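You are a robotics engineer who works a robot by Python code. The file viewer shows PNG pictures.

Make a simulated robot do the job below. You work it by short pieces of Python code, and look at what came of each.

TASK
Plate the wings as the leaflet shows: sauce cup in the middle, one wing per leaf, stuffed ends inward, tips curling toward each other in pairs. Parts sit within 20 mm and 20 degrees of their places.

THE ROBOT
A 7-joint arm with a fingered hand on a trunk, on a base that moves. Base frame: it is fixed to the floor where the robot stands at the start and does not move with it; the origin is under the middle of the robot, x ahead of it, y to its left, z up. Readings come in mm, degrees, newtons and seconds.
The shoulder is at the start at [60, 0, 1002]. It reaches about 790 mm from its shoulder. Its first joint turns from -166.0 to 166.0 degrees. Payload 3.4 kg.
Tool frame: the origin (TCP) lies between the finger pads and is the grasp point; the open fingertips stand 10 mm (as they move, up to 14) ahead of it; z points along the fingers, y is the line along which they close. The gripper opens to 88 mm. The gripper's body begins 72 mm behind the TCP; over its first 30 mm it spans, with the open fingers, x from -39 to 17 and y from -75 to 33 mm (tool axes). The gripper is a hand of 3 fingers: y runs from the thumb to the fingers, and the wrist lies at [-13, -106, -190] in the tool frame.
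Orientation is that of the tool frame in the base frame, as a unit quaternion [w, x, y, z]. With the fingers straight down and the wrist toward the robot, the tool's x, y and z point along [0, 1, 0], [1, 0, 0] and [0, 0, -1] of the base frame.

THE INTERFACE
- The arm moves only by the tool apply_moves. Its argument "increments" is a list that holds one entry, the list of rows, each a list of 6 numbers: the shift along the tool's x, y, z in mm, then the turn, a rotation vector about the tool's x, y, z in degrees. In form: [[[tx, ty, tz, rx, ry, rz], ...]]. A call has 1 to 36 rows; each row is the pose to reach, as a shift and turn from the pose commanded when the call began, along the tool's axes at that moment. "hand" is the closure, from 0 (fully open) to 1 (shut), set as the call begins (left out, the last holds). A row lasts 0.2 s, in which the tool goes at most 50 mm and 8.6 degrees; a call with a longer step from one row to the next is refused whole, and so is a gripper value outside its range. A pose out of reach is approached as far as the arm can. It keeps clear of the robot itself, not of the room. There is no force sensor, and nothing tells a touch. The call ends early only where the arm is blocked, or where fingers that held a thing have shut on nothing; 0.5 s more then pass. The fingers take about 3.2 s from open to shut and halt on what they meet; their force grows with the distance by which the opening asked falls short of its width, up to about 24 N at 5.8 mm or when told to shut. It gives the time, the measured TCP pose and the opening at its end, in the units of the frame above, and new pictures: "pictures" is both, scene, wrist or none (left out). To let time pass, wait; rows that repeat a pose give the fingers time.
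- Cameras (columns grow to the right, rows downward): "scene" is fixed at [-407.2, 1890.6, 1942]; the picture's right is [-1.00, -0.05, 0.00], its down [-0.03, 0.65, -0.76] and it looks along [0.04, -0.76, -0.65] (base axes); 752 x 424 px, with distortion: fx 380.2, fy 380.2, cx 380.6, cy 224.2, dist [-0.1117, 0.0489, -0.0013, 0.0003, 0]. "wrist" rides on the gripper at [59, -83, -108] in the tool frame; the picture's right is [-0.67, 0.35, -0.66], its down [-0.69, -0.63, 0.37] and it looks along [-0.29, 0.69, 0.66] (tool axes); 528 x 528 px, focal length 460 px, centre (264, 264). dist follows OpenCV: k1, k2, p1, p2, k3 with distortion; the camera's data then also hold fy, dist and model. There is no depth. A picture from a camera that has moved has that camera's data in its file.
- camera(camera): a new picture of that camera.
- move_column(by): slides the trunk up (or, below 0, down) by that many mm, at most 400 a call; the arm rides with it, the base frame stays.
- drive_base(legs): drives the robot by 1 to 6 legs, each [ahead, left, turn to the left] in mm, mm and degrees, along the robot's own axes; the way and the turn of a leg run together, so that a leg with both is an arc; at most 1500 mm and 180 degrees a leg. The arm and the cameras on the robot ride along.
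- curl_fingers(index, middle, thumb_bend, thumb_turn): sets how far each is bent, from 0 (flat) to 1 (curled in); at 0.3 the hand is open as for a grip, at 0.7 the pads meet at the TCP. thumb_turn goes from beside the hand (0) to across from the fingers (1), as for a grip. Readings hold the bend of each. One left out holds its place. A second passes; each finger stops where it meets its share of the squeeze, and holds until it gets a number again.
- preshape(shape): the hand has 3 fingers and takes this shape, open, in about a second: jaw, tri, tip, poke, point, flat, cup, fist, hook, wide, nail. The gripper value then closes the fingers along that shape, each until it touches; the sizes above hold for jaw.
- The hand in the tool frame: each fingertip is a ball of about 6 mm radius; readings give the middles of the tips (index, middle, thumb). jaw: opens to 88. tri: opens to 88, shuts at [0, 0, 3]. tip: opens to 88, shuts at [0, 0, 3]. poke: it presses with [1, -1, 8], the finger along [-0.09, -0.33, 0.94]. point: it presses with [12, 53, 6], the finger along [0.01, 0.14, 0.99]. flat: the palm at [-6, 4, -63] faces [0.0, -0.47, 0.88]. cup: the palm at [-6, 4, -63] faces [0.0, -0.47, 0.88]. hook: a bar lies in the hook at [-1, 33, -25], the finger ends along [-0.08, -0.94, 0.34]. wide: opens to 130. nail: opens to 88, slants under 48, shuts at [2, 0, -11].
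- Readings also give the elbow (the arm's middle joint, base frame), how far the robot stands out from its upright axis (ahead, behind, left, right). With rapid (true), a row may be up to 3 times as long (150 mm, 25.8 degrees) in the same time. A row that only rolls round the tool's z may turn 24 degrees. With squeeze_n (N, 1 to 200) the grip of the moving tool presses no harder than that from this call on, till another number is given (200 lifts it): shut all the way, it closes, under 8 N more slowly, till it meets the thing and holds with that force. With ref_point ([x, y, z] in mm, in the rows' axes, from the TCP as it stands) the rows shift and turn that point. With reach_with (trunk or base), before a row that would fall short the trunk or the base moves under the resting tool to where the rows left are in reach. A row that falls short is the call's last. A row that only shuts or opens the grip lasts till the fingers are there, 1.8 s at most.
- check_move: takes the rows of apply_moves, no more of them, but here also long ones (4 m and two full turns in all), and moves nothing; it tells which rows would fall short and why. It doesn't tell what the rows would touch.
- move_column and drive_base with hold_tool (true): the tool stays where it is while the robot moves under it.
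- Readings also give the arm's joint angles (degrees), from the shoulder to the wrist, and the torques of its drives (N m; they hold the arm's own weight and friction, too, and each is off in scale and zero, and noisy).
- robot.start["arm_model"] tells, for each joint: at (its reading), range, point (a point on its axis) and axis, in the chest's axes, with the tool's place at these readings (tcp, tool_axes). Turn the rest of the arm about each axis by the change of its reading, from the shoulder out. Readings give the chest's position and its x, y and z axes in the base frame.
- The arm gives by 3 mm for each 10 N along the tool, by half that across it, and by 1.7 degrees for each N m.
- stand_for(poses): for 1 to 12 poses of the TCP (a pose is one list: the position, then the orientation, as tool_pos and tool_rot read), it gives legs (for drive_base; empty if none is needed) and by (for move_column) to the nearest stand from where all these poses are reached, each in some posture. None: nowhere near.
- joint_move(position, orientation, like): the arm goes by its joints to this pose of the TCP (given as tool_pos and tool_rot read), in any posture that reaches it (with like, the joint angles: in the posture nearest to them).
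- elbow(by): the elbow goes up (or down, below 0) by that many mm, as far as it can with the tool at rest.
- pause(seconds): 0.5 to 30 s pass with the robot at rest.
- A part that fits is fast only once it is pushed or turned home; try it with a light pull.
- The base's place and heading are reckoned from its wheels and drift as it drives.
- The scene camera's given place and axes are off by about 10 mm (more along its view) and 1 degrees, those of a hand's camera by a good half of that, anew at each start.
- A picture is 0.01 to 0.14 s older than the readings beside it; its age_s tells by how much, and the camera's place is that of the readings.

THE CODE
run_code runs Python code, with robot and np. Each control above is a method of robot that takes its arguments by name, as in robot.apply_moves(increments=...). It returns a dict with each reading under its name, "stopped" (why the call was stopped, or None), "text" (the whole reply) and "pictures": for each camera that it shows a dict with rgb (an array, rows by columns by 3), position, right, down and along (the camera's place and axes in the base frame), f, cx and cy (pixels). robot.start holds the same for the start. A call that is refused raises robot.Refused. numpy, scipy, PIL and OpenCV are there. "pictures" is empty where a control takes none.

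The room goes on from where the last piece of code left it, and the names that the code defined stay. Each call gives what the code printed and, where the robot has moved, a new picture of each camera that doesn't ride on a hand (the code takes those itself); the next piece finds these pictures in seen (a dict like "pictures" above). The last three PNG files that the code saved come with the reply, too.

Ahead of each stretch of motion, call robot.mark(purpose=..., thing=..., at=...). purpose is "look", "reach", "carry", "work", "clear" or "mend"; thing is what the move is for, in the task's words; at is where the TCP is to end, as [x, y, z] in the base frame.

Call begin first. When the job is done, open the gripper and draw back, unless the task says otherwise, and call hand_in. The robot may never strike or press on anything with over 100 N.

Request:
begin()

```text
The code runs in /workdir/runs/start0.
time: 0.0
tool_pos: [258.7, -285.1, 1167.1]
tool_rot: [0.0, 0.708, 0.707, 0.0]
width: 87.6
shape: jaw
bend: [0.3, 0.3, 0.3, 0.97]
fingertips: [[5.2, 49.8, 2.4], [-8.9, 49.9, 2.4], [0.4, -49.3, 0.9]]
joint angles: [31.9, -5.4, -37.0, 83.2, 31.0, 86.9, -66.9]
joint torques: [-0.12, -3.54, 0.19, -4.57, 0.45, -0.17, 0.03]
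elbow: [48.4, -18.4, 1267.4]
trunk travel left (down, up): [-475.0, 115.0]
robot x, y, heading: [-0.8, -2.6, 0.0]
stands out: [323.0, 245.0, 237.0, 345.0]
chest position: [-0.9, -0.9, 1000.4]
chest axes: [[1.0, 0.0, 0.0008], [0.0, 1.0, -0.0002], [-0.0008, 0.0002, 1.0]]
at 0 s; pictures: scene
```

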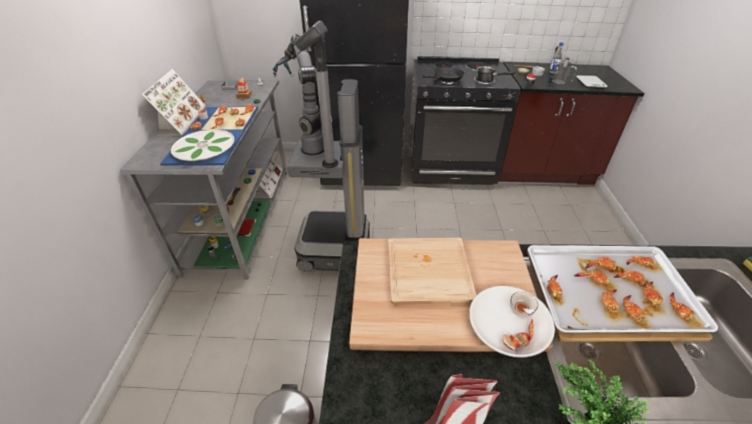

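```python
from PIL import Image
import cv2
print(robot.start.keys())
print(robot.start['arm_model'])
s=robot.start['pictures']['scene']
print({k:v for k,v in s.items() if k!='rgb'})
im=Image.fromarray(s['rgb']); im.crop((110,40,330,200)).resize((1320,960),Image.LANCZOS).save('s0.png')
w=robot.camera(camera='wrist')
print(w['text'])
p=w['pictures']['wrist']
print({k:v for k,v in p.items() if k!='rgb'})
Image.fromarray(p['rgb']).resize((1056,1056),Image.LANCZOS).save('w0.png')
```

```text
dict_keys(['stopped', 'text', 'time', 'tool_pos', 'tool_rot', 'width', 'shape', 'bend', 'fingertips', 'joint angles', 'joint torques', 'elbow', 'trunk travel left (down, up)', 'robot x, y, heading', 'stands out', 'chest position', 'chest axes', 'pictures', 'arm_model'])
{'at': [31.87, -5.45, -36.96, 83.24, 30.99, 86.88, -66.86], 'range': [[-164.0, 164.0], [-84.0, 118.0], [-147.0, 147.0], [2.0, 147.0], [-164.0, 164.0], [-115.0, 115.0], [-172.0, 172.0]], 'point': [[60.7, -0.1, -153.2], [60.8, -0.2, 0.3], [54.5, 3.7, 78.1], [52.3, -19.0, 262.1], [82.5, -104.8, 314.8], [155.7, -298.8, 355.3], [197.7, -298.8, 299.4]], 'axis': [[-0.0008, 0.0002, -1.0], [0.5279, 0.8493, -0.0003], [-0.0798, 0.05, 0.9956], [0.9302, 0.3627, 0.0564], [0.3463, -0.9182, 0.1921], [0.7349, 0.3929, 0.5528], [0.601, 0.0001, -0.7992]], 'slides': [False, False, False, False, False, False, False], 'tcp': [261.4, -286.1, 165.4], 'tool_axes': [[0.0, 1.0, 0.0002], [1.0, 0.0, -0.001], [-0.001, 0.0002, -1.0]]}
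{'position': array([-407.2, 1890.6, 1942. ]), 'right': array([-0.9989, -0.0474,  0.    ]), 'down': array([-0.0309,  0.6511, -0.7584]), 'along': array([ 0.036 , -0.7575, -0.6518]), 'f': 380.2, 'cx': 380.6, 'cy': 224.2, 'fy': 380.2, 'dist': array([-0.1117,  0.0489, -0.0013,  0.0003,  0.    ]), 'model': 'radial', 'age_s': 0.045}
taken
{'position': array([ 174.8, -227.7, 1275.3]), 'right': array([ 0.347 , -0.6694,  0.6569]), 'down': array([-0.6296, -0.6854, -0.366 ]), 'along': array([ 0.6952, -0.2866, -0.6593]), 'f': 460.5, 'cx': 264.0, 'cy': 264.0, 'age_s': 0.037}
at 0 s; pictures: s0.png, w0.png
```

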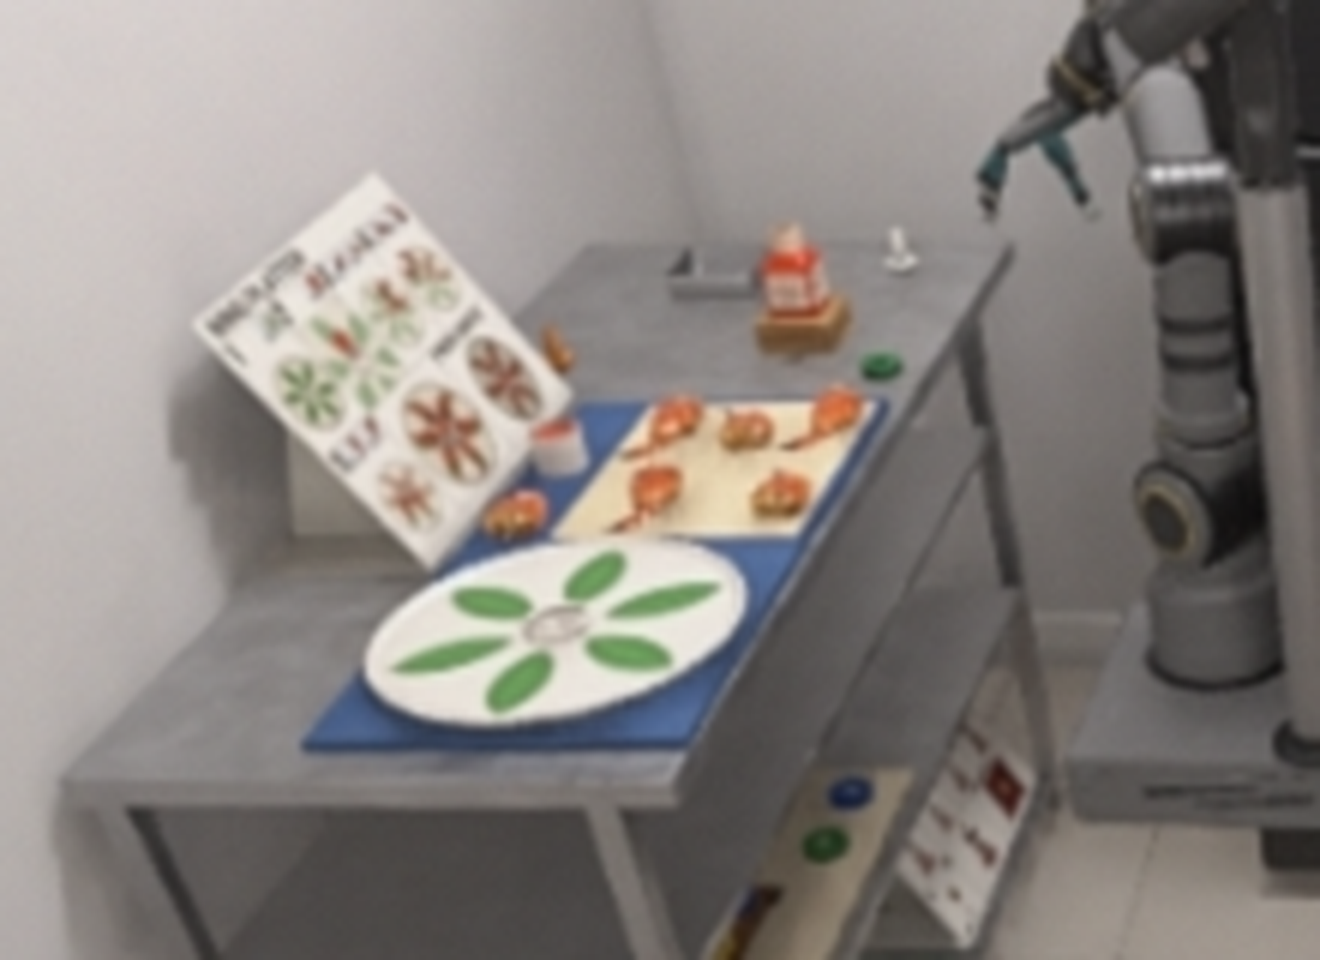

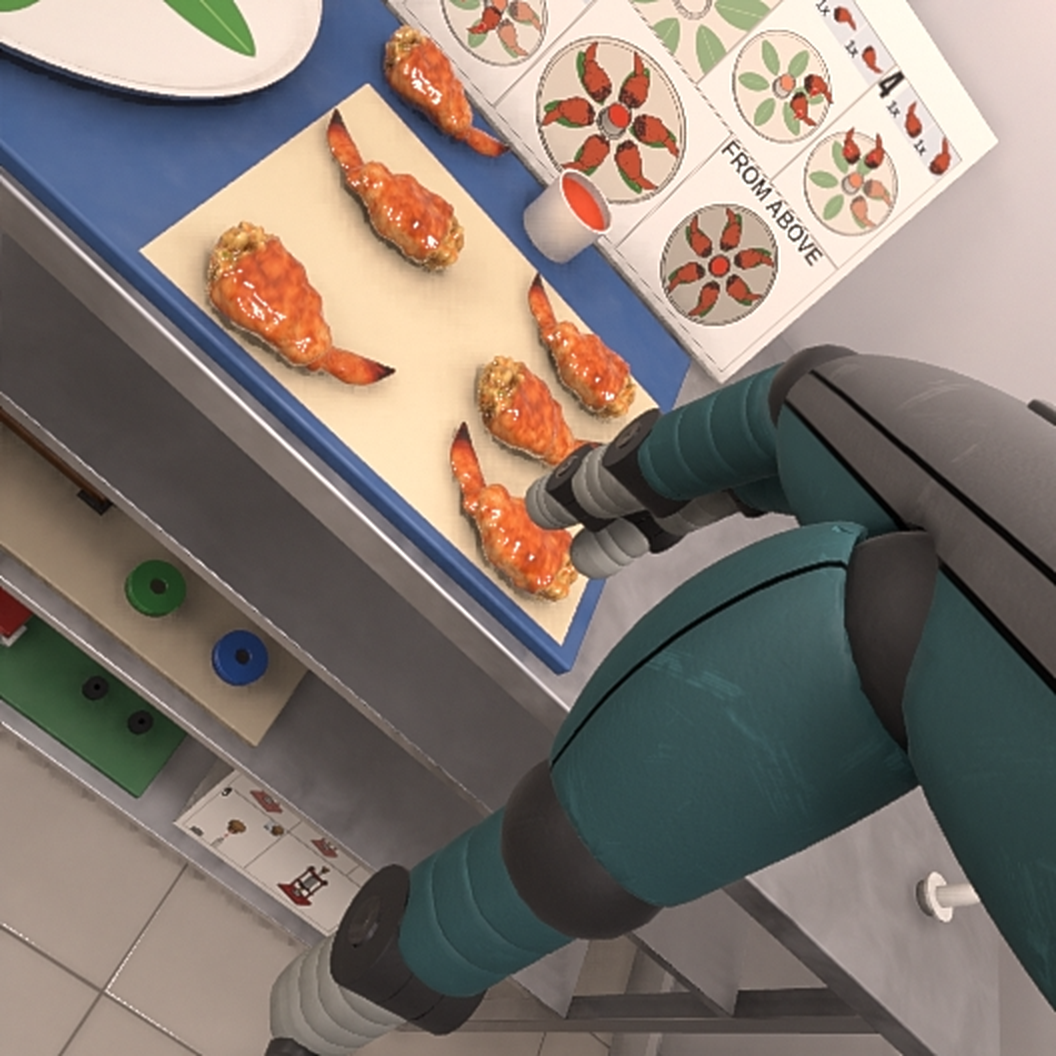

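```python
from scipy.spatial.transform import Rotation as Rot, Slerp
import pickle
W0=p; S0=s
def ray(c,u,v):
    if 'dist' in c:
        K=np.array([[c['f'],0,c['cx']],[0,c['fy'],c['cy']],[0,0,1]])
        x,y=cv2.undistortPoints(np.array([[[u,v]]],float),K,np.array(c['dist']))[0,0]
    else:
        x=(u-c['cx'])/c['f']; y=(v-c['cy'])/c['f']
    d=c['along']+x*c['right']+y*c['down']
    return np.array(c['position'],float), d/np.linalg.norm(d)
def onz(c,u,v,z):
    o,d=ray(c,u,v); return o+d*(z-o[2])/d[2]
def proj(c,P):
    P=np.atleast_2d(P)-c['position']
    x=P@c['right']/(P@c['along']); y=P@c['down']/(P@c['along'])
    if 'dist' in c:
        k1,k2,p1,p2,k3=c['dist']; r2=x*x+y*y; f=1+k1*r2+k2*r2**2+k3*r2**3
        x,y=x*f+2*p1*x*y+p2*(r2+2*x*x), y*f+p1*(r2+2*y*y)+2*p2*x*y
    return np.stack([c['cx']+c['f']*x,c['cy']+c['f']*y],-1)
def tri(obs):
    A=np.zeros((3,3));b=np.zeros(3);R=[]
    for c,u,v in obs:
        o,d=ray(c,u,v);M=np.eye(3)-np.outer(d,d);A+=M;b+=M@o;R.append((o,M))
    X=np.linalg.solve(A,b)
    return X,[round(float(np.linalg.norm(M@(X-o))),1) for o,M in R]
def ortho(c,z,x0,x1,y0,y1,sc=2):
    # rows: x decreasing, cols: y decreasing
    xs=np.arange(x1,x0,-1/sc); ys=np.arange(y1,y0,-1/sc)
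    X,Y=np.meshgrid(xs,ys,indexing='ij')
    P=np.stack([X.ravel(),Y.ravel(),np.full(X.size,z)],1)
    uv=proj(c,P).reshape(X.shape+(2,)).astype(np.float32)
    img=cv2.remap(c['rgb'],uv[...,0]-0.5,uv[...,1]-0.5,cv2.INTER_CUBIC)
    return np.ascontiguousarray(img)
def grid(img,x0,x1,y0,y1,sc=2,step=50):
    o=img.copy()
    for x in np.arange(np.ceil(x0/step)*step,x1,step):
        r=int((x1-x)*sc); cv2.line(o,(0,r),(o.shape[1],r),(0,255,255),1); 
    for y in np.arange(np.ceil(y0/step)*step,y1,step):
        cc=int((y1-y)*sc); cv2.line(o,(cc,0),(cc,o.shape[0]),(0,255,255),1)
    o=cv2.addWeighted(o,0.35,img,0.65,0)
    for x in np.arange(np.ceil(x0/step)*step,x1,step):
        cv2.putText(o,str(int(x)),(2,int((x1-x)*sc)-2),0,0.45,(255,255,0),1)
    for y in np.arange(np.ceil(y0/step)*step,y1,step):
        cv2.putText(o,str(int(y)),(int((y1-y)*sc)+2,12),0,0.45,(255,255,0),1)
    return o
def save(a,n): Image.fromarray(a).save(n)
def sc_(u,v): return (110+u/6,40+v/6)
for name,a,b in [('board near-left',(795,537),(140,250)),('board far-left',(553,535),(367,84)),('board near-right',(878,402),(561,645)),('mat near right',(888,399),(570,668)),('cup top',(555,430),(585,203))]:
    print(name,tri([(S0,*sc_(*a)),(W0,b[0]/2,b[1]/2)]))
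Image.fromarray(W0['rgb']).crop((200,0,510,200)).resize((1550,1000),Image.LANCZOS).save('leaf.png')
```

```text
board near-left (array([ 514.20134064, -136.4347216 ,  908.32205895]), [8.1, 8.1])
board far-left (array([ 766.75304716, -128.19945421,  910.17499954]), [10.2, 10.2])
board near-right (array([ 519.07051735, -440.88830596,  916.73087327]), [10.6, 10.6])
mat near right (array([ 512.02440082, -453.33032954,  915.21162509]), [10.2, 10.2])
cup top (array([ 822.41508081, -288.26426633,  949.76606599]), [10.9, 10.9])
at 0 s; pictures: leaf.png
```

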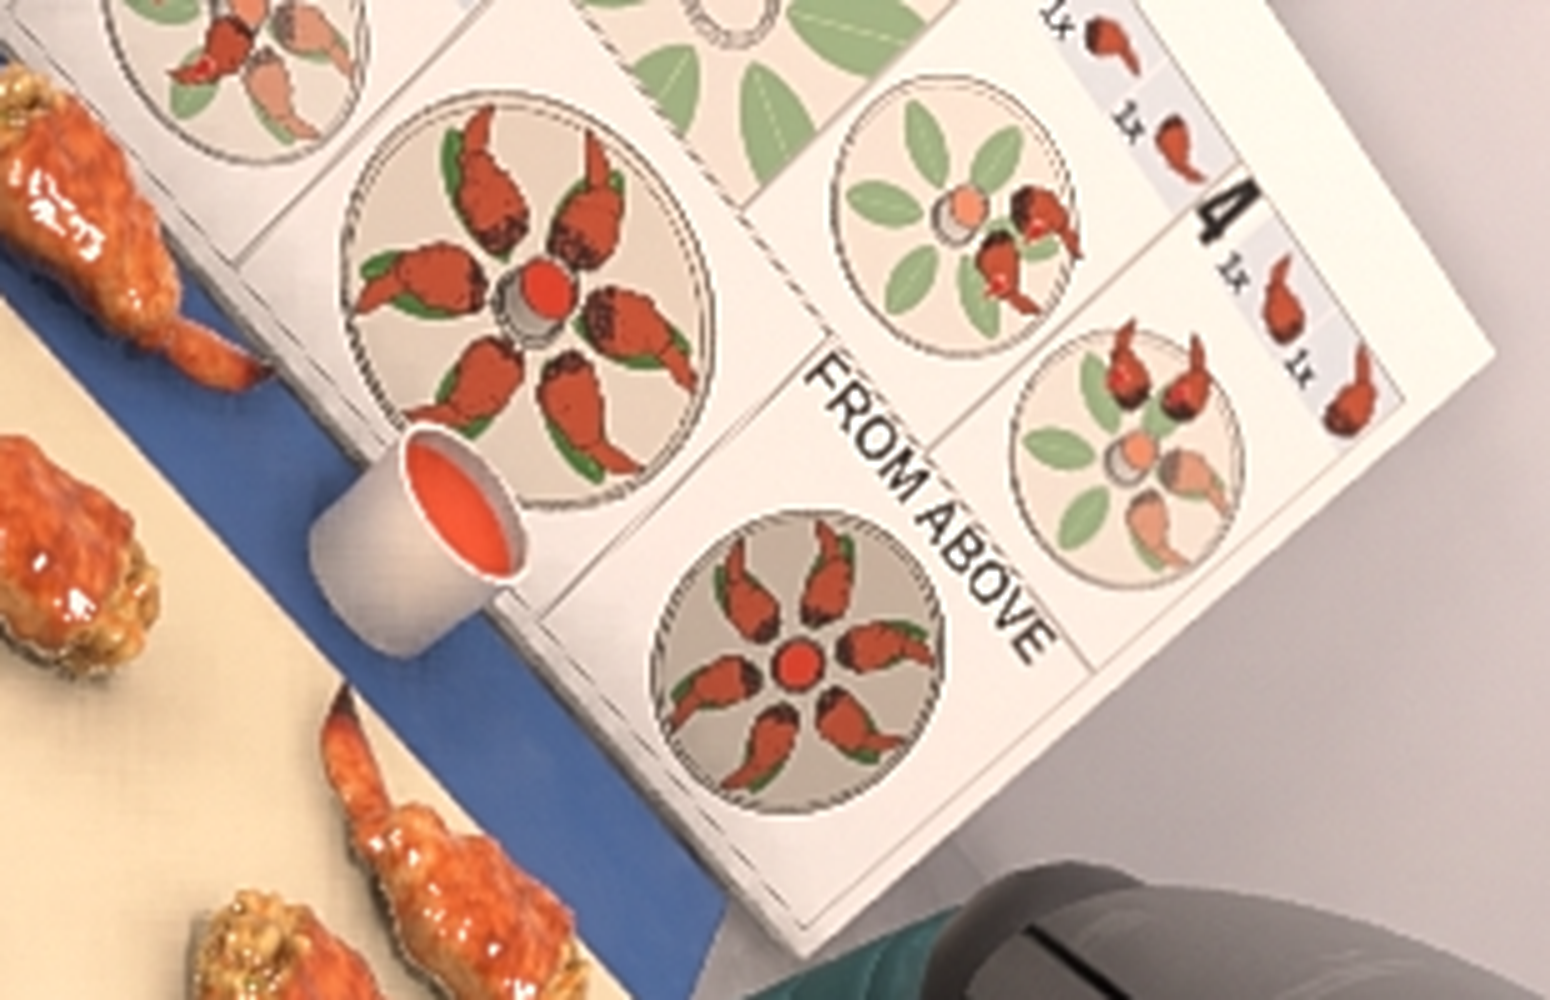

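```python
B=(450,1000,-520,330)
save(grid(ortho(W0,920,*B,sc=1.6),*B,sc=1.6),'o1.png')
save(grid(ortho(S0,915,*B,sc=1.6),*B,sc=1.6),'o2.png')
for name,a,b in [('leaflet top right',(374,173),(998,140)),('leaflet bottom right',(577,400),(722,383))]:
    print(name,tri([(S0,*sc_(*a)),(W0,b[0]/2,b[1]/2)]))
print(onz(S0,*sc_(428,572),910))
```

```text
leaflet top right (array([1065.33795938, -496.28918826, 1153.00866856]), [11.1, 11.1])
leaflet bottom right (array([ 903.95891918, -496.47258316,  894.95384304]), [8.2, 8.2])
[880.32889258 -65.91500279 910.        ]
at 0 s; pictures: o1.png, o2.png
```

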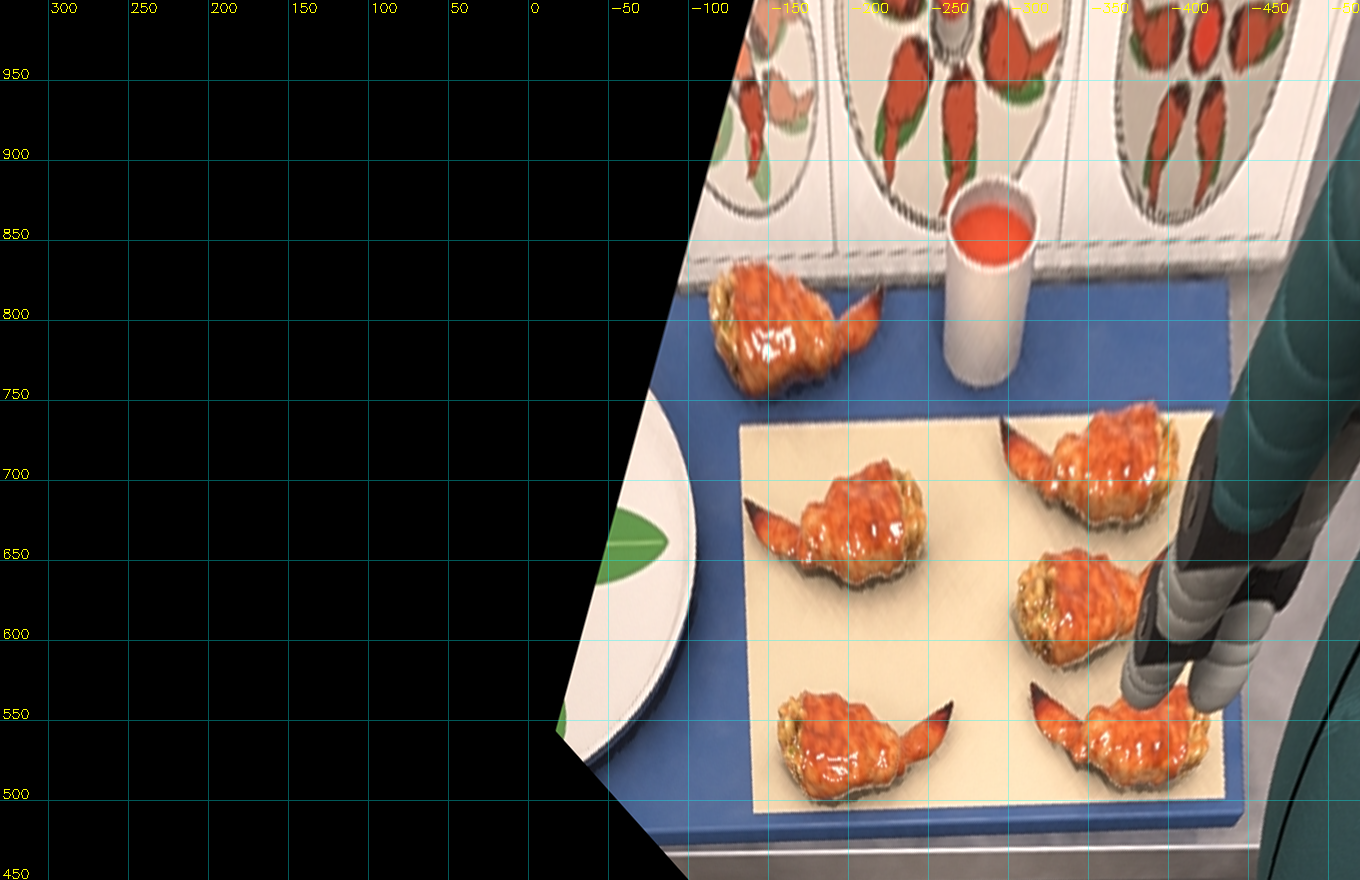

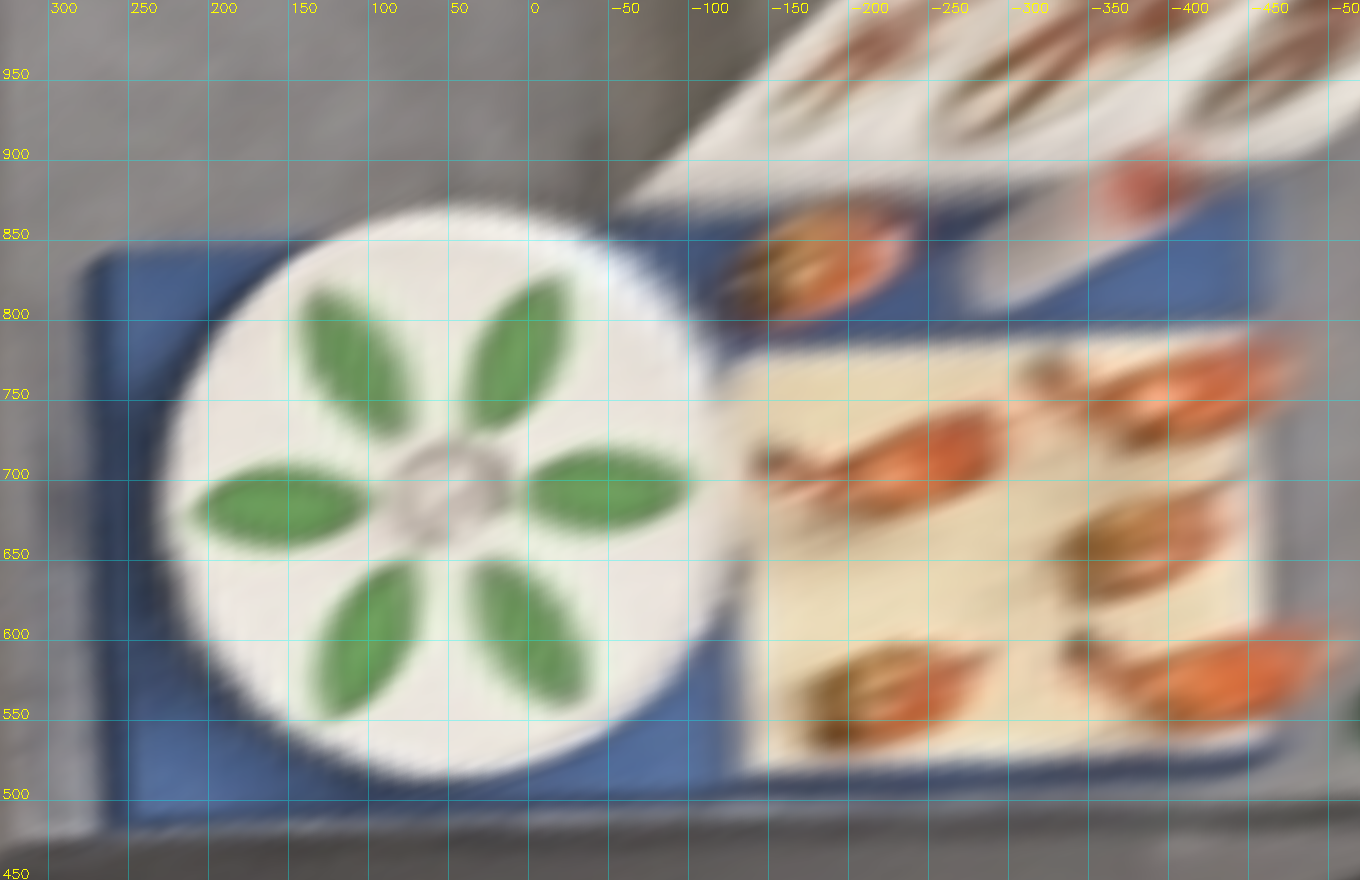

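```python
def planeview(c,O,ex,ey,w,h,sc):
    a=np.arange(0,w,1/sc); b=np.arange(0,h,1/sc)
    Bq,Aq=np.meshgrid(b,a,indexing='ij')
    P=O+Aq.reshape(-1,1)*ex+Bq.reshape(-1,1)*ey
    uv=proj(c,P).reshape(Aq.shape+(2,)).astype(np.float32)
    return cv2.remap(c['rgb'],uv[...,0]-0.5,uv[...,1]-0.5,cv2.INTER_CUBIC)
br=onz(W0,361,191.5,905); bl=onz(W0,385/2,0,905)
print(br,bl)
ex=(br-bl)/np.linalg.norm(br-bl)
o,d=ray(W0,499,70); t=((br-o)@ex)/(d@ex); trr=o+t*d; print(trr,np.linalg.norm(trr-br))
ey=(br-trr)/np.linalg.norm(br-trr)
save(planeview(W0,trr-ex*440-ey*10,ex,ey,450,330,3),'leaf.png')
src=np.float32([sc_(192,322),sc_(374,173),sc_(577,400),sc_(428,572)])-0.5
H=cv2.getPerspectiveTransform(src,np.float32([[0,0],[1260,0],[1260,891],[0,891]]))
save(cv2.warpPerspective(S0['rgb'],H,(1260,891),flags=cv2.INTER_CUBIC),'leaf2.png')
```

```text
[ 868.08339761 -483.21704663  905.        ] [847.79945679 -86.50971002 905.        ]
[1007.19631367 -476.10409989 1150.98385503] 282.68543358618365
at 0 s; pictures: leaf.png, leaf2.png
```

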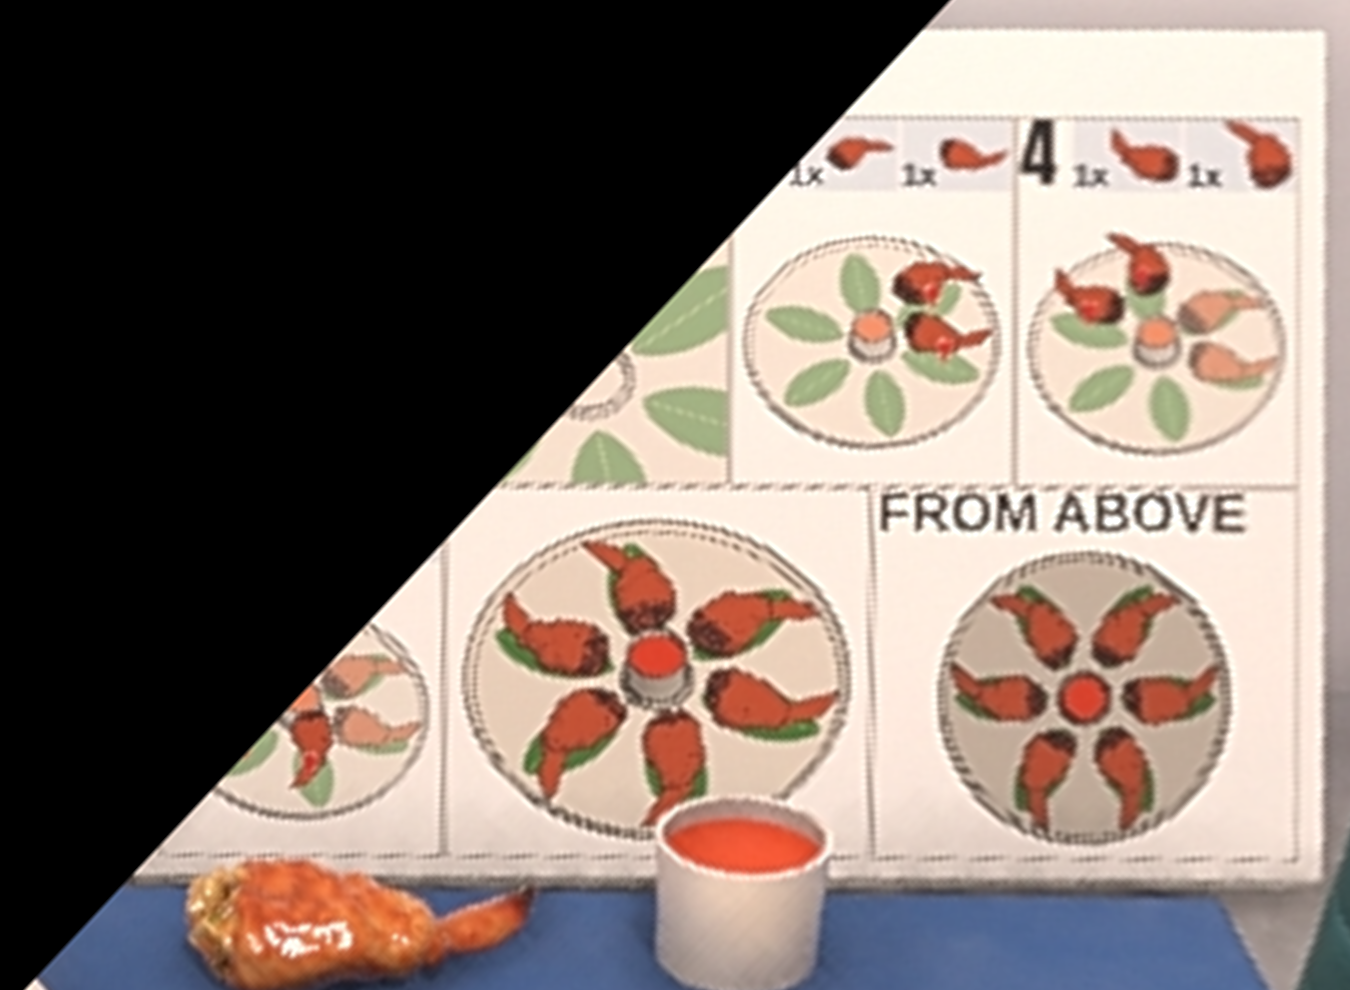

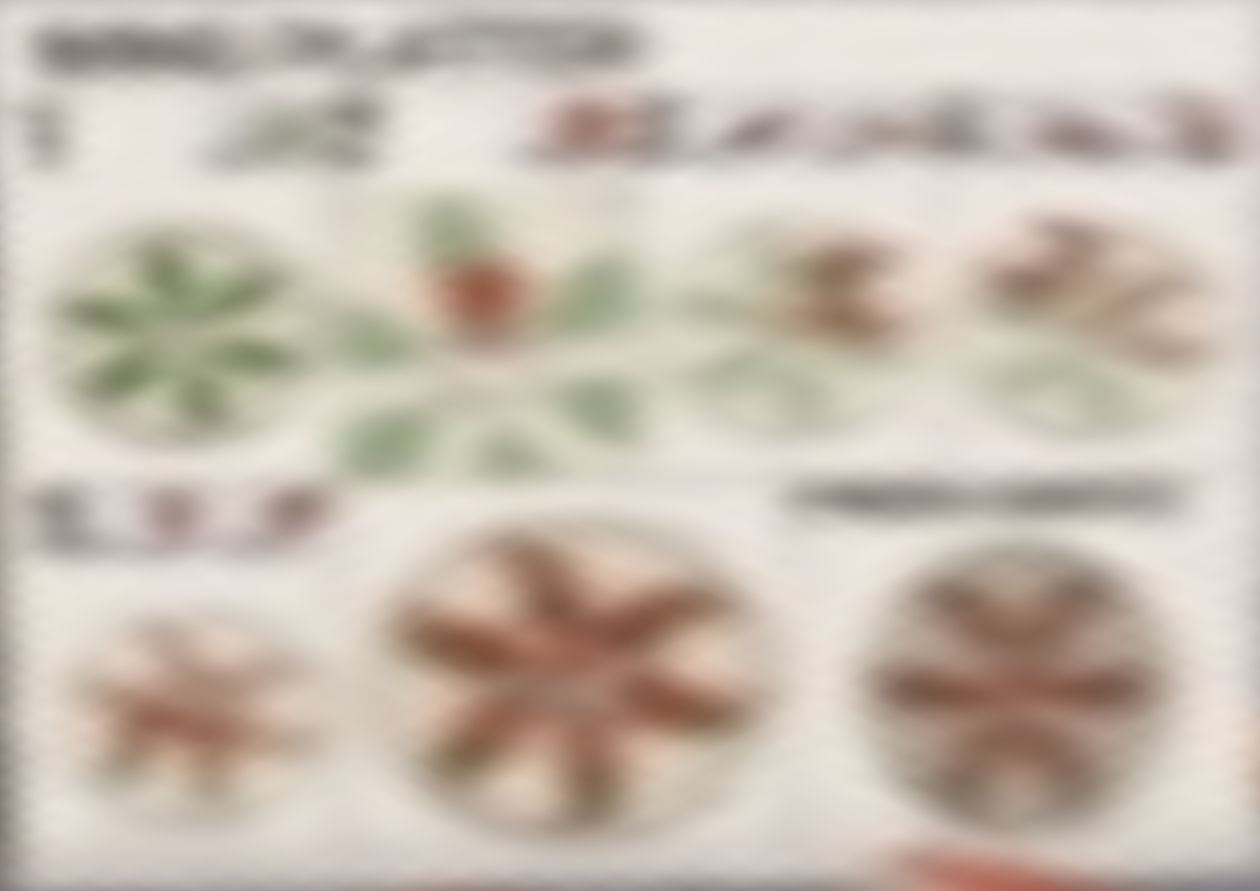

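```python
im.crop((240,10,400,290)).resize((640,1120),Image.LANCZOS).save('s1.png')
AM=robot.start['arm_model']
q0=np.array(AM['at']); PT=np.array(AM['point']); AX=np.array(AM['axis']); AX/=np.linalg.norm(AX,axis=1)[:,None]
RNG=np.array(AM['range'])
def rodr(a,t):
    K=np.array([[0,-a[2],a[1]],[a[2],0,-a[0]],[-a[1],a[0],0]]); return np.eye(3)+np.sin(t)*K+(1-np.cos(t))*K@K
def fk(q):
    R=np.eye(3); t=np.zeros(3); pts=[];axs=[]
    for i in range(7):
        pts.append(R@PT[i]+t); axs.append(R@AX[i])
        Ri=rodr(AX[i],np.radians(q[i]-q0[i]))
        t=t+R@(PT[i]-Ri@PT[i]); R=R@Ri
    return R@np.array(AM['tcp'])+t, R@np.array(AM['tool_axes']).T, np.array(pts), np.array(axs)
def Rdown(psi):
    c,s_=np.cos(np.radians(psi)),np.sin(np.radians(psi))
    return np.array([[-s_,c,0],[c,s_,0],[0,0,-1]]).T
def quat(R):
    x,y,z,w_=Rot.from_matrix(R).as_quat(); return [w_,x,y,z]
def Rq(q): return Rot.from_quat([q[1],q[2],q[3],q[0]]).as_matrix()
print(np.round(fk(np.zeros(7))[2]),np.round(fk(np.zeros(7))[3],2))
def pose(x,y,z,psi): return [x,y,z]+[float(v) for v in quat(Rdown(psi))]
P=dict(cup=(800,-290,940,0),mid=(665,60,945,0),C=(795,-150,930,0),l0=(665,-35,935,0),D=(710,-375,930,0),l3=(665,155,935,0),
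 A180=(535,-190,930,180),l2m60=(747,108,935,-60),l2_120=(747,108,935,120),F180=(540,-395,930,180),l1_60=(747,12,935,60),l1m120=(747,12,935,-120),
 E=(620,-345,930,0),l4m120=(583,108,935,-120),B=(670,-210,930,0),l5_120=(583,12,935,120))
for k,v in P.items():
    r=robot.stand_for(poses=[pose(*v)]); print(k,r['text'])
r=robot.stand_for(poses=[pose(*P[k]) for k in ['cup','C','D','l3','A180','l2m60','F180','l1_60','E','l4m120','B','l5_120']]); print(r['text'])
```

```text
[[  61.   -0. -153.]
 [  61.   -0.    0.]
 [  61.   -0.   78.]
 [  95.   -0.  261.]
 [  61.   -0.  360.]
 [  61.   -0.  571.]
 [  61.   -0.  641.]] [[-0.  0. -1.]
 [-0.  1.  0.]
 [ 0. -0.  1.]
 [-0.  1.  0.]
 [ 0. -0.  1.]
 [-0.  1.  0.]
 [ 0. -0.  1.]]
cup legs: [[225.0, -150.0, 0.0]]
by: 0.0
mid legs: [[75.0, 0.0, 0.0]]
by: 0.0
C legs: [[225.0, 0.0, 0.0]]
by: 0.0
l0 legs: [[75.0, 0.0, 0.0]]
by: 0.0
D legs: [[225.0, -75.0, 0.0]]
by: 0.0
l3 legs: [[75.0, 75.0, 0.0]]
by: 0.0
A180 legs: [[150.0, -75.0, 0.0]]
by: 0.0
l2m60 legs: [[225.0, 0.0, 0.0]]
by: 0.0
l2_120 legs: [[225.0, 0.0, 0.0]]
by: 100.0
F180 legs: [[225.0, -150.0, 0.0]]
by: 0.0
l1_60 legs: [[225.0, 0.0, 0.0]]
by: 0.0
l1m120 legs: [[225.0, 75.0, 0.0]]
by: 100.0
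E legs: [[75.0, -150.0, 0.0]]
by: 0.0
l4m120 legs: [[150.0, 75.0, 0.0]]
by: 0.0
B legs: [[150.0, 0.0, 0.0]]
by: 0.0
l5_120 legs: [[150.0, 0.0, 0.0]]
by: 0.0
legs: [[225.0, -75.0, 0.0]]
by: 100.0
at 0 s; pictures: scene, s1.png
```

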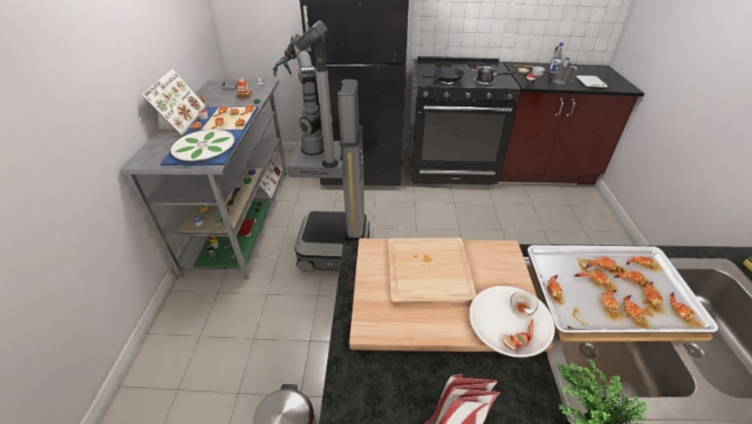

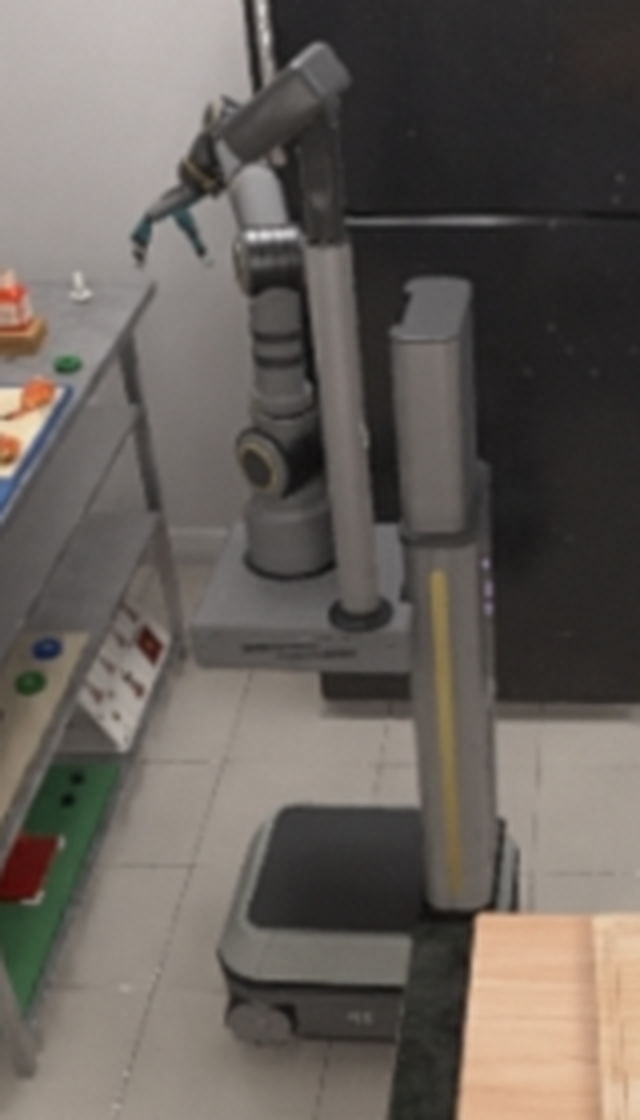

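```python
def s1(u,v): return (240+u/4,10+v/4)
for z in (150,200,250): print('base front',z,onz(S0,*s1(217,955),z), 'rear',onz(S0,*s1(520,870),z))
print('platform',onz(S0,*s1(192,627),845),onz(S0,*s1(235,523),845))
print('arm base',onz(S0,*s1(289,560),847))
print('table feet',onz(S0,246,279,0),onz(S0,286,177,0))
print('table top corners',onz(S0,*sc_(680,783),895),onz(S0,*sc_(1014,243),895))
print('shelf edges',onz(S0,*s1(22,1020),100),onz(S0,*s1(122,765),100))
print('fingertips',proj(S0,[[308.6,-280,1165],[209.4,-285,1166]]),s1(140,263),s1(207,261))
print(onz(W0,0,100,895),onz(W0,280,372,895))
```

```text
base front 150 [263.31710368  90.53751913 150.        ] rear [-234.13309171 -152.19104745  150.        ]
base front 200 [244.60847913 140.76247674 200.        ] rear [-238.9619675   -95.19352939  200.        ]
base front 250 [225.89985459 190.98743436 250.        ] rear [-243.79084329  -38.19601132  250.        ]
platform [178.18191274 162.00362552 845.        ] [ 182.51094293 -130.81691383  845.        ]
arm base [ 78.46939142 -19.14886974 847.        ]
table feet [587.94521431 249.36168292   0.        ] [ 605.79493279 -993.2484379     0.        ]
table top corners [484.52970653 287.00544168 895.        ] [  528.4817644 -1013.6955619   895.       ]
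shelf edges [578.66327124 212.32454785 100.        ] [ 596.34389213 -491.47069327  100.        ]
fingertips [[276.07771122  79.57266055]
 [292.83228432  79.07922482]] (275.0, 75.75) (291.75, 75.25)
[477.38183992 -84.38442695 895.        ] [ 469.42986481 -475.4740817   895.        ]
at 0 s; pictures: none, as the robot has not moved
```

```python
from scipy.optimize import least_squares
MID=RNG.mean(1); HALF=(RNG[:,1]-RNG[:,0])/2
def ik(pos,R,chest,qi,it=60):
    q=np.array(qi,float); tgt=np.array(pos)-chest
    for _ in range(it):
        p_,R_,pts,axs=fk(q)
        e=np.r_[(tgt-p_)/300,Rot.from_matrix(R@R_.T).as_rotvec()]
        J=np.vstack([np.cross(axs,p_-pts).T/300,axs.T])
        Jp=J.T@np.linalg.inv(J@J.T+1e-4*np.eye(6))
        u=(q-MID)/HALF
        dq=Jp@e+(np.eye(7)-Jp@J)@(-0.15*u**5)
        dq*=min(1,0.2/ (np.abs(dq).max()+1e-9))
        q=np.clip(q+np.degrees(dq),RNG[:,0],RNG[:,1])
    return q,np.linalg.norm(e[:3])*300+np.degrees(np.linalg.norm(e[3:]))
def sim(seq,chest,verbose=True):
    q=q0.copy(); cur=np.r_[np.array(AM['tcp'])+chest,0]; worst=0
    for name,w_ in seq:
        w_=np.array(w_,float); em=0
        for t in np.linspace(0,1,7)[1:]:
            c_=cur+(w_-cur)*t; q,e=ik(c_[:3],Rdown(c_[3]),chest,q,10); em=max(em,e)
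        cur=w_
        if verbose: print(name,np.round(q),round(em,1))
seq=[('cup',(800,-290,940,-20)),('mid',(665,60,1000,0)),('C',(795,-150,930,0)),('l0',(665,-20,1000,0)),('B',(670,-210,930,0)),('l1',(735,20,1010,-120)),('A',(535,-190,930,0)),('l2',(735,100,1010,120)),('D',(710,-375,1000,0)),('l3',(665,140,1010,0)),('E',(620,-345,930,0)),('l4',(595,100,1010,-120)),('F',(540,-395,930,0)),('l5',(595,20,1010,120))]
for ch in ([210,-60,1100],[210,-20,1100]):
    print(ch); sim(seq,np.array(ch,float))
```

```text
[210, -60, 1100]
cup [ 12.  42. -19.  83.  40.  23. -35.] 0.0
mid [-93.   8. -75. 127. -16.  17.  35.] 0.0
C [ 11.  34.  -3.  97.  38.  16. -47.] 0.0
l0 [-38.  -2. -33. 131. -17.  14.  21.] 0.0
B [  2.  20. -29. 123.  81.  26. -99.] 0.0
l1 [-47.  71. -75.  51.  32. 108. 112.] 0.0
A [-164.   17. -147.  147.  -43.   -5.   29.] 296.3
l2 [-164.  -54. -144.   53. -164.  -87.   75.] 67.4
D [-114.  -37. -147.   83. -164.  -38.  126.] 41.6
l3 [-164.   -3. -142.  124. -164.  -11.  172.] 46.1
E [ -98.  -31. -143.  110. -151.  -23.  102.] 62.0
l4 [ -66.  112. -132.   87. -120. -115.  172.] 183.8
F [  7.  60. -75. 110. -80. -83.  63.] 105.2
l5 [ -50.   29.  -61.  106. -129.  -93.   33.] 0.0
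[210, -20, 1100]
cup [ 16.  47. -21.  76.  44.  27. -40.] 0.0
mid [-69.  -0. -56. 129. -29.  16.  39.] 0.0
C [ 11.  36. -11.  94.  50.  22. -60.] 0.0
l0 [-24.  -2. -26. 131.   3.  13.  -5.] 0.0
B [  9.  24. -28. 118.  78.  30. -99.] 0.0
l1 [-46.  70. -78.  58.  31. 103. 107.] 0.0
A [-152.   28. -147.  147.  -87.  -26.   71.] 362.4
l2 [-164.  -53. -145.   55. -164.  -90.   71.] 27.4
D [-114.  -43. -147.   72. -164.  -43.  124.] 62.1
l3 [-103.   52.  -95.  122. -111.  -39.  155.] 25.5
E [  8.  50. -61. 101. -88. -65.  73.] 0.0
l4 [ -65.  115. -131.   95. -120. -115.  172.] 151.5
F [ 15.  62. -72. 100. -81. -83.  65.] 89.0
l5 [ -42.   29.  -58.  105. -133.  -94.   29.] 0.0
at 0 s; pictures: none, as the robot has not moved
```

```python
seq=[('cup',(800,-290,940,-20)),('mid',(665,60,1000,0)),('C',(795,-150,930,0)),('l0',(665,-20,1000,0)),('B',(670,-210,930,0)),('l1',(735,20,1010,-120)),('l1',(735,20,930,-120)),('A',(535,-190,1020,-180)),('A',(535,-190,930,-180)),('l2',(735,100,1010,-60)),('D',(710,-375,1000,0)),('l3',(665,140,1010,0)),('E',(620,-345,930,0)),('l4',(595,100,1010,-120)),('F',(540,-395,1020,-180)),('F',(540,-395,930,-180)),('l5',(595,20,1010,-60))]
for ch in ([210,-80,1100],[200,-100,1110]):
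    print(ch); sim(seq,np.array(ch,float))
```

```text
[210, -80, 1100]
cup [ 10.  40. -19.  86.  36.  21. -31.] 0.0
mid [-94.  12. -73. 125.  -9.  17.  32.] 0.0
C [  9.  33.  -2.  98.  33.  14. -40.] 0.0
l0 [-51.  -1. -41. 130. -25.  15.  31.] 0.0
B [ -1.  18. -28. 125.  83.  23. -99.] 0.0
l1 [-46.  71. -74.  46.  33. 110. 115.] 0.0
l1 [-44.  71. -55.  52.  22.  98. 124.] 0.0
A [-48.  48. -84. 107.  22.  99. 131.] 0.0
A [-43.  58. -75. 111.  33.  89. 130.] 0.0
l2 [-71.  52. -62.  77.   8.  67.  81.] 0.0
D [ 35.  31. -11.  87.  47.  42. -73.] 0.0
l3 [-28.  11.   8. 115. -46.  32.  71.] 0.0
E [  11.   30.  -43.  114.   81.   46. -108.] 0.0
l4 [-85.  66. -84.  84.  33. 106. 119.] 0.2
F [ -1.  58. -72.  76.  21.  98. 113.] 0.0
F [  1.  63. -63.  80.  23.  87. 118.] 0.0
l5 [-114.   32.  -89.  123.   -7.   53.   89.] 0.0
[200, -100, 1110]
cup [  7.  42. -19.  86.  34.  19. -26.] 0.0
mid [-88.  19. -67. 121.   5.  17.  23.] 0.0
C [  6.  36.  -3.  96.  29.  13. -34.] 0.0
l0 [-69.   6. -58. 128. -12.  13.  24.] 0.0
B [ 31.  18.  10. 125.  77.  11. -97.] 0.0
l1 [ -14.   65.   29.   33.  133. -115.  -35.] 10.9
l1 [  -9.   72.   39.   40.  125. -110.  -27.] 4.5
A [  69.   39.   73.  106.  151. -102.   17.] 0.0
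A [ 66.  56.  70. 109. 137. -96.  26.] 0.0
l2 [ -6.  52.  50.  70. 108. -92. -62.] 0.0
D [  90.   79.   94.   89.  101.  -57. -172.] 12.4
l3 [ 25.  46.  81. 110.  91. -64. -90.] 0.0
E [ 110.   75.   85.  116.   97.  -42. -172.] 1.9
l4 [  -4.   50.   56.   78.  139. -110.    1.] 0.0
F [  67.   45.   48.   78.  136. -107.  -17.] 0.0
F [ 67.  54.  47.  82. 130. -98. -11.] 0.0
l5 [ 31.  29.  78. 119. 116. -83. -46.] 0.0
at 0 s; pictures: none, as the robot has not moved
```

```python
VIEWS={}
def snap(name,r,show=True):
    c=r['pictures'].get('wrist') if r.get('pictures') else None
    if c is None: c=robot.camera(camera='wrist')['pictures']['wrist']
    c=dict(c); c['tool_pos']=np.array(r['tool_pos']); c['tool_rot']=np.array(r['tool_rot']); c['tips']=np.array(r['fingertips'])
    VIEWS[name]=c
    if show: Image.fromarray(c['rgb']).resize((1056,1056),Image.LANCZOS).save(name+'.png')
    return c
W0['tool_pos']=np.array(robot.start['tool_pos']);W0['tool_rot']=np.array(robot.start['tool_rot']);W0['tips']=np.array(robot.start['fingertips']);VIEWS['w0']=W0
robot.mark(purpose='reach',thing='sauce cup',at=[469,-345,1267])
r=robot.move_column(by=100); print(r['text']); snap('w1',r)
r=robot.drive_base(legs=[[210,-60,0]]); print(r['text']); snap('w2',r)
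```

```text
time: 1.6
tool_pos: [259.5, -286.1, 1265.4]
tool_rot: [0.0, 0.708, 0.707, 0.0]
width: 87.7
shape: jaw
bend: [0.3, 0.3, 0.3, 0.97]
fingertips: [[5.2, 49.8, 2.4], [-8.9, 49.9, 2.4], [0.4, -49.3, 0.9]]
joint angles: [30.9, -5.5, -37.8, 83.7, 30.9, 86.5, -67.0]
joint torques: [-0.4, -3.57, 0.01, -4.58, 0.34, -0.12, 0.09]
elbow: [50.2, -19.8, 1364.8]
trunk travel left (down, up): [-575.0, 15.0]
robot x, y, heading: [-0.8, -2.6, 0.0]
stands out: [324.0, 245.0, 237.0, 345.0]
chest position: [-0.8, 0.4, 1102.5]
chest axes: [[1.0, 0.0, 0.0008], [0.0, 1.0, -0.0001], [-0.0008, 0.0001, 1.0]]
time: 3.4
tool_pos: [470.3, -345.1, 1267.9]
tool_rot: [0.0, 0.705, 0.709, 0.001]
width: 87.7
shape: jaw
bend: [0.3, 0.3, 0.3, 0.97]
fingertips: [[5.2, 49.8, 2.4], [-8.9, 49.9, 2.4], [0.4, -49.3, 0.9]]
joint angles: [30.9, -5.5, -37.8, 83.3, 30.9, 86.7, -66.8]
joint torques: [-0.24, -3.44, 0.19, -4.34, 0.5, -0.25, 0.01]
elbow: [260.4, -79.0, 1364.5]
trunk travel left (down, up): [-575.0, 15.0]
robot x, y, heading: [211.4, -62.6, 0.2]
stands out: [323.0, 277.0, 267.0, 344.0]
chest position: [210.0, -58.7, 1101.1]
chest axes: [[1.0, 0.0028, 0.0015], [-0.0028, 1.0, -0.0004], [-0.0015, 0.0004, 1.0]]
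at 3 s; pictures: scene, w1.png, w2.png
```

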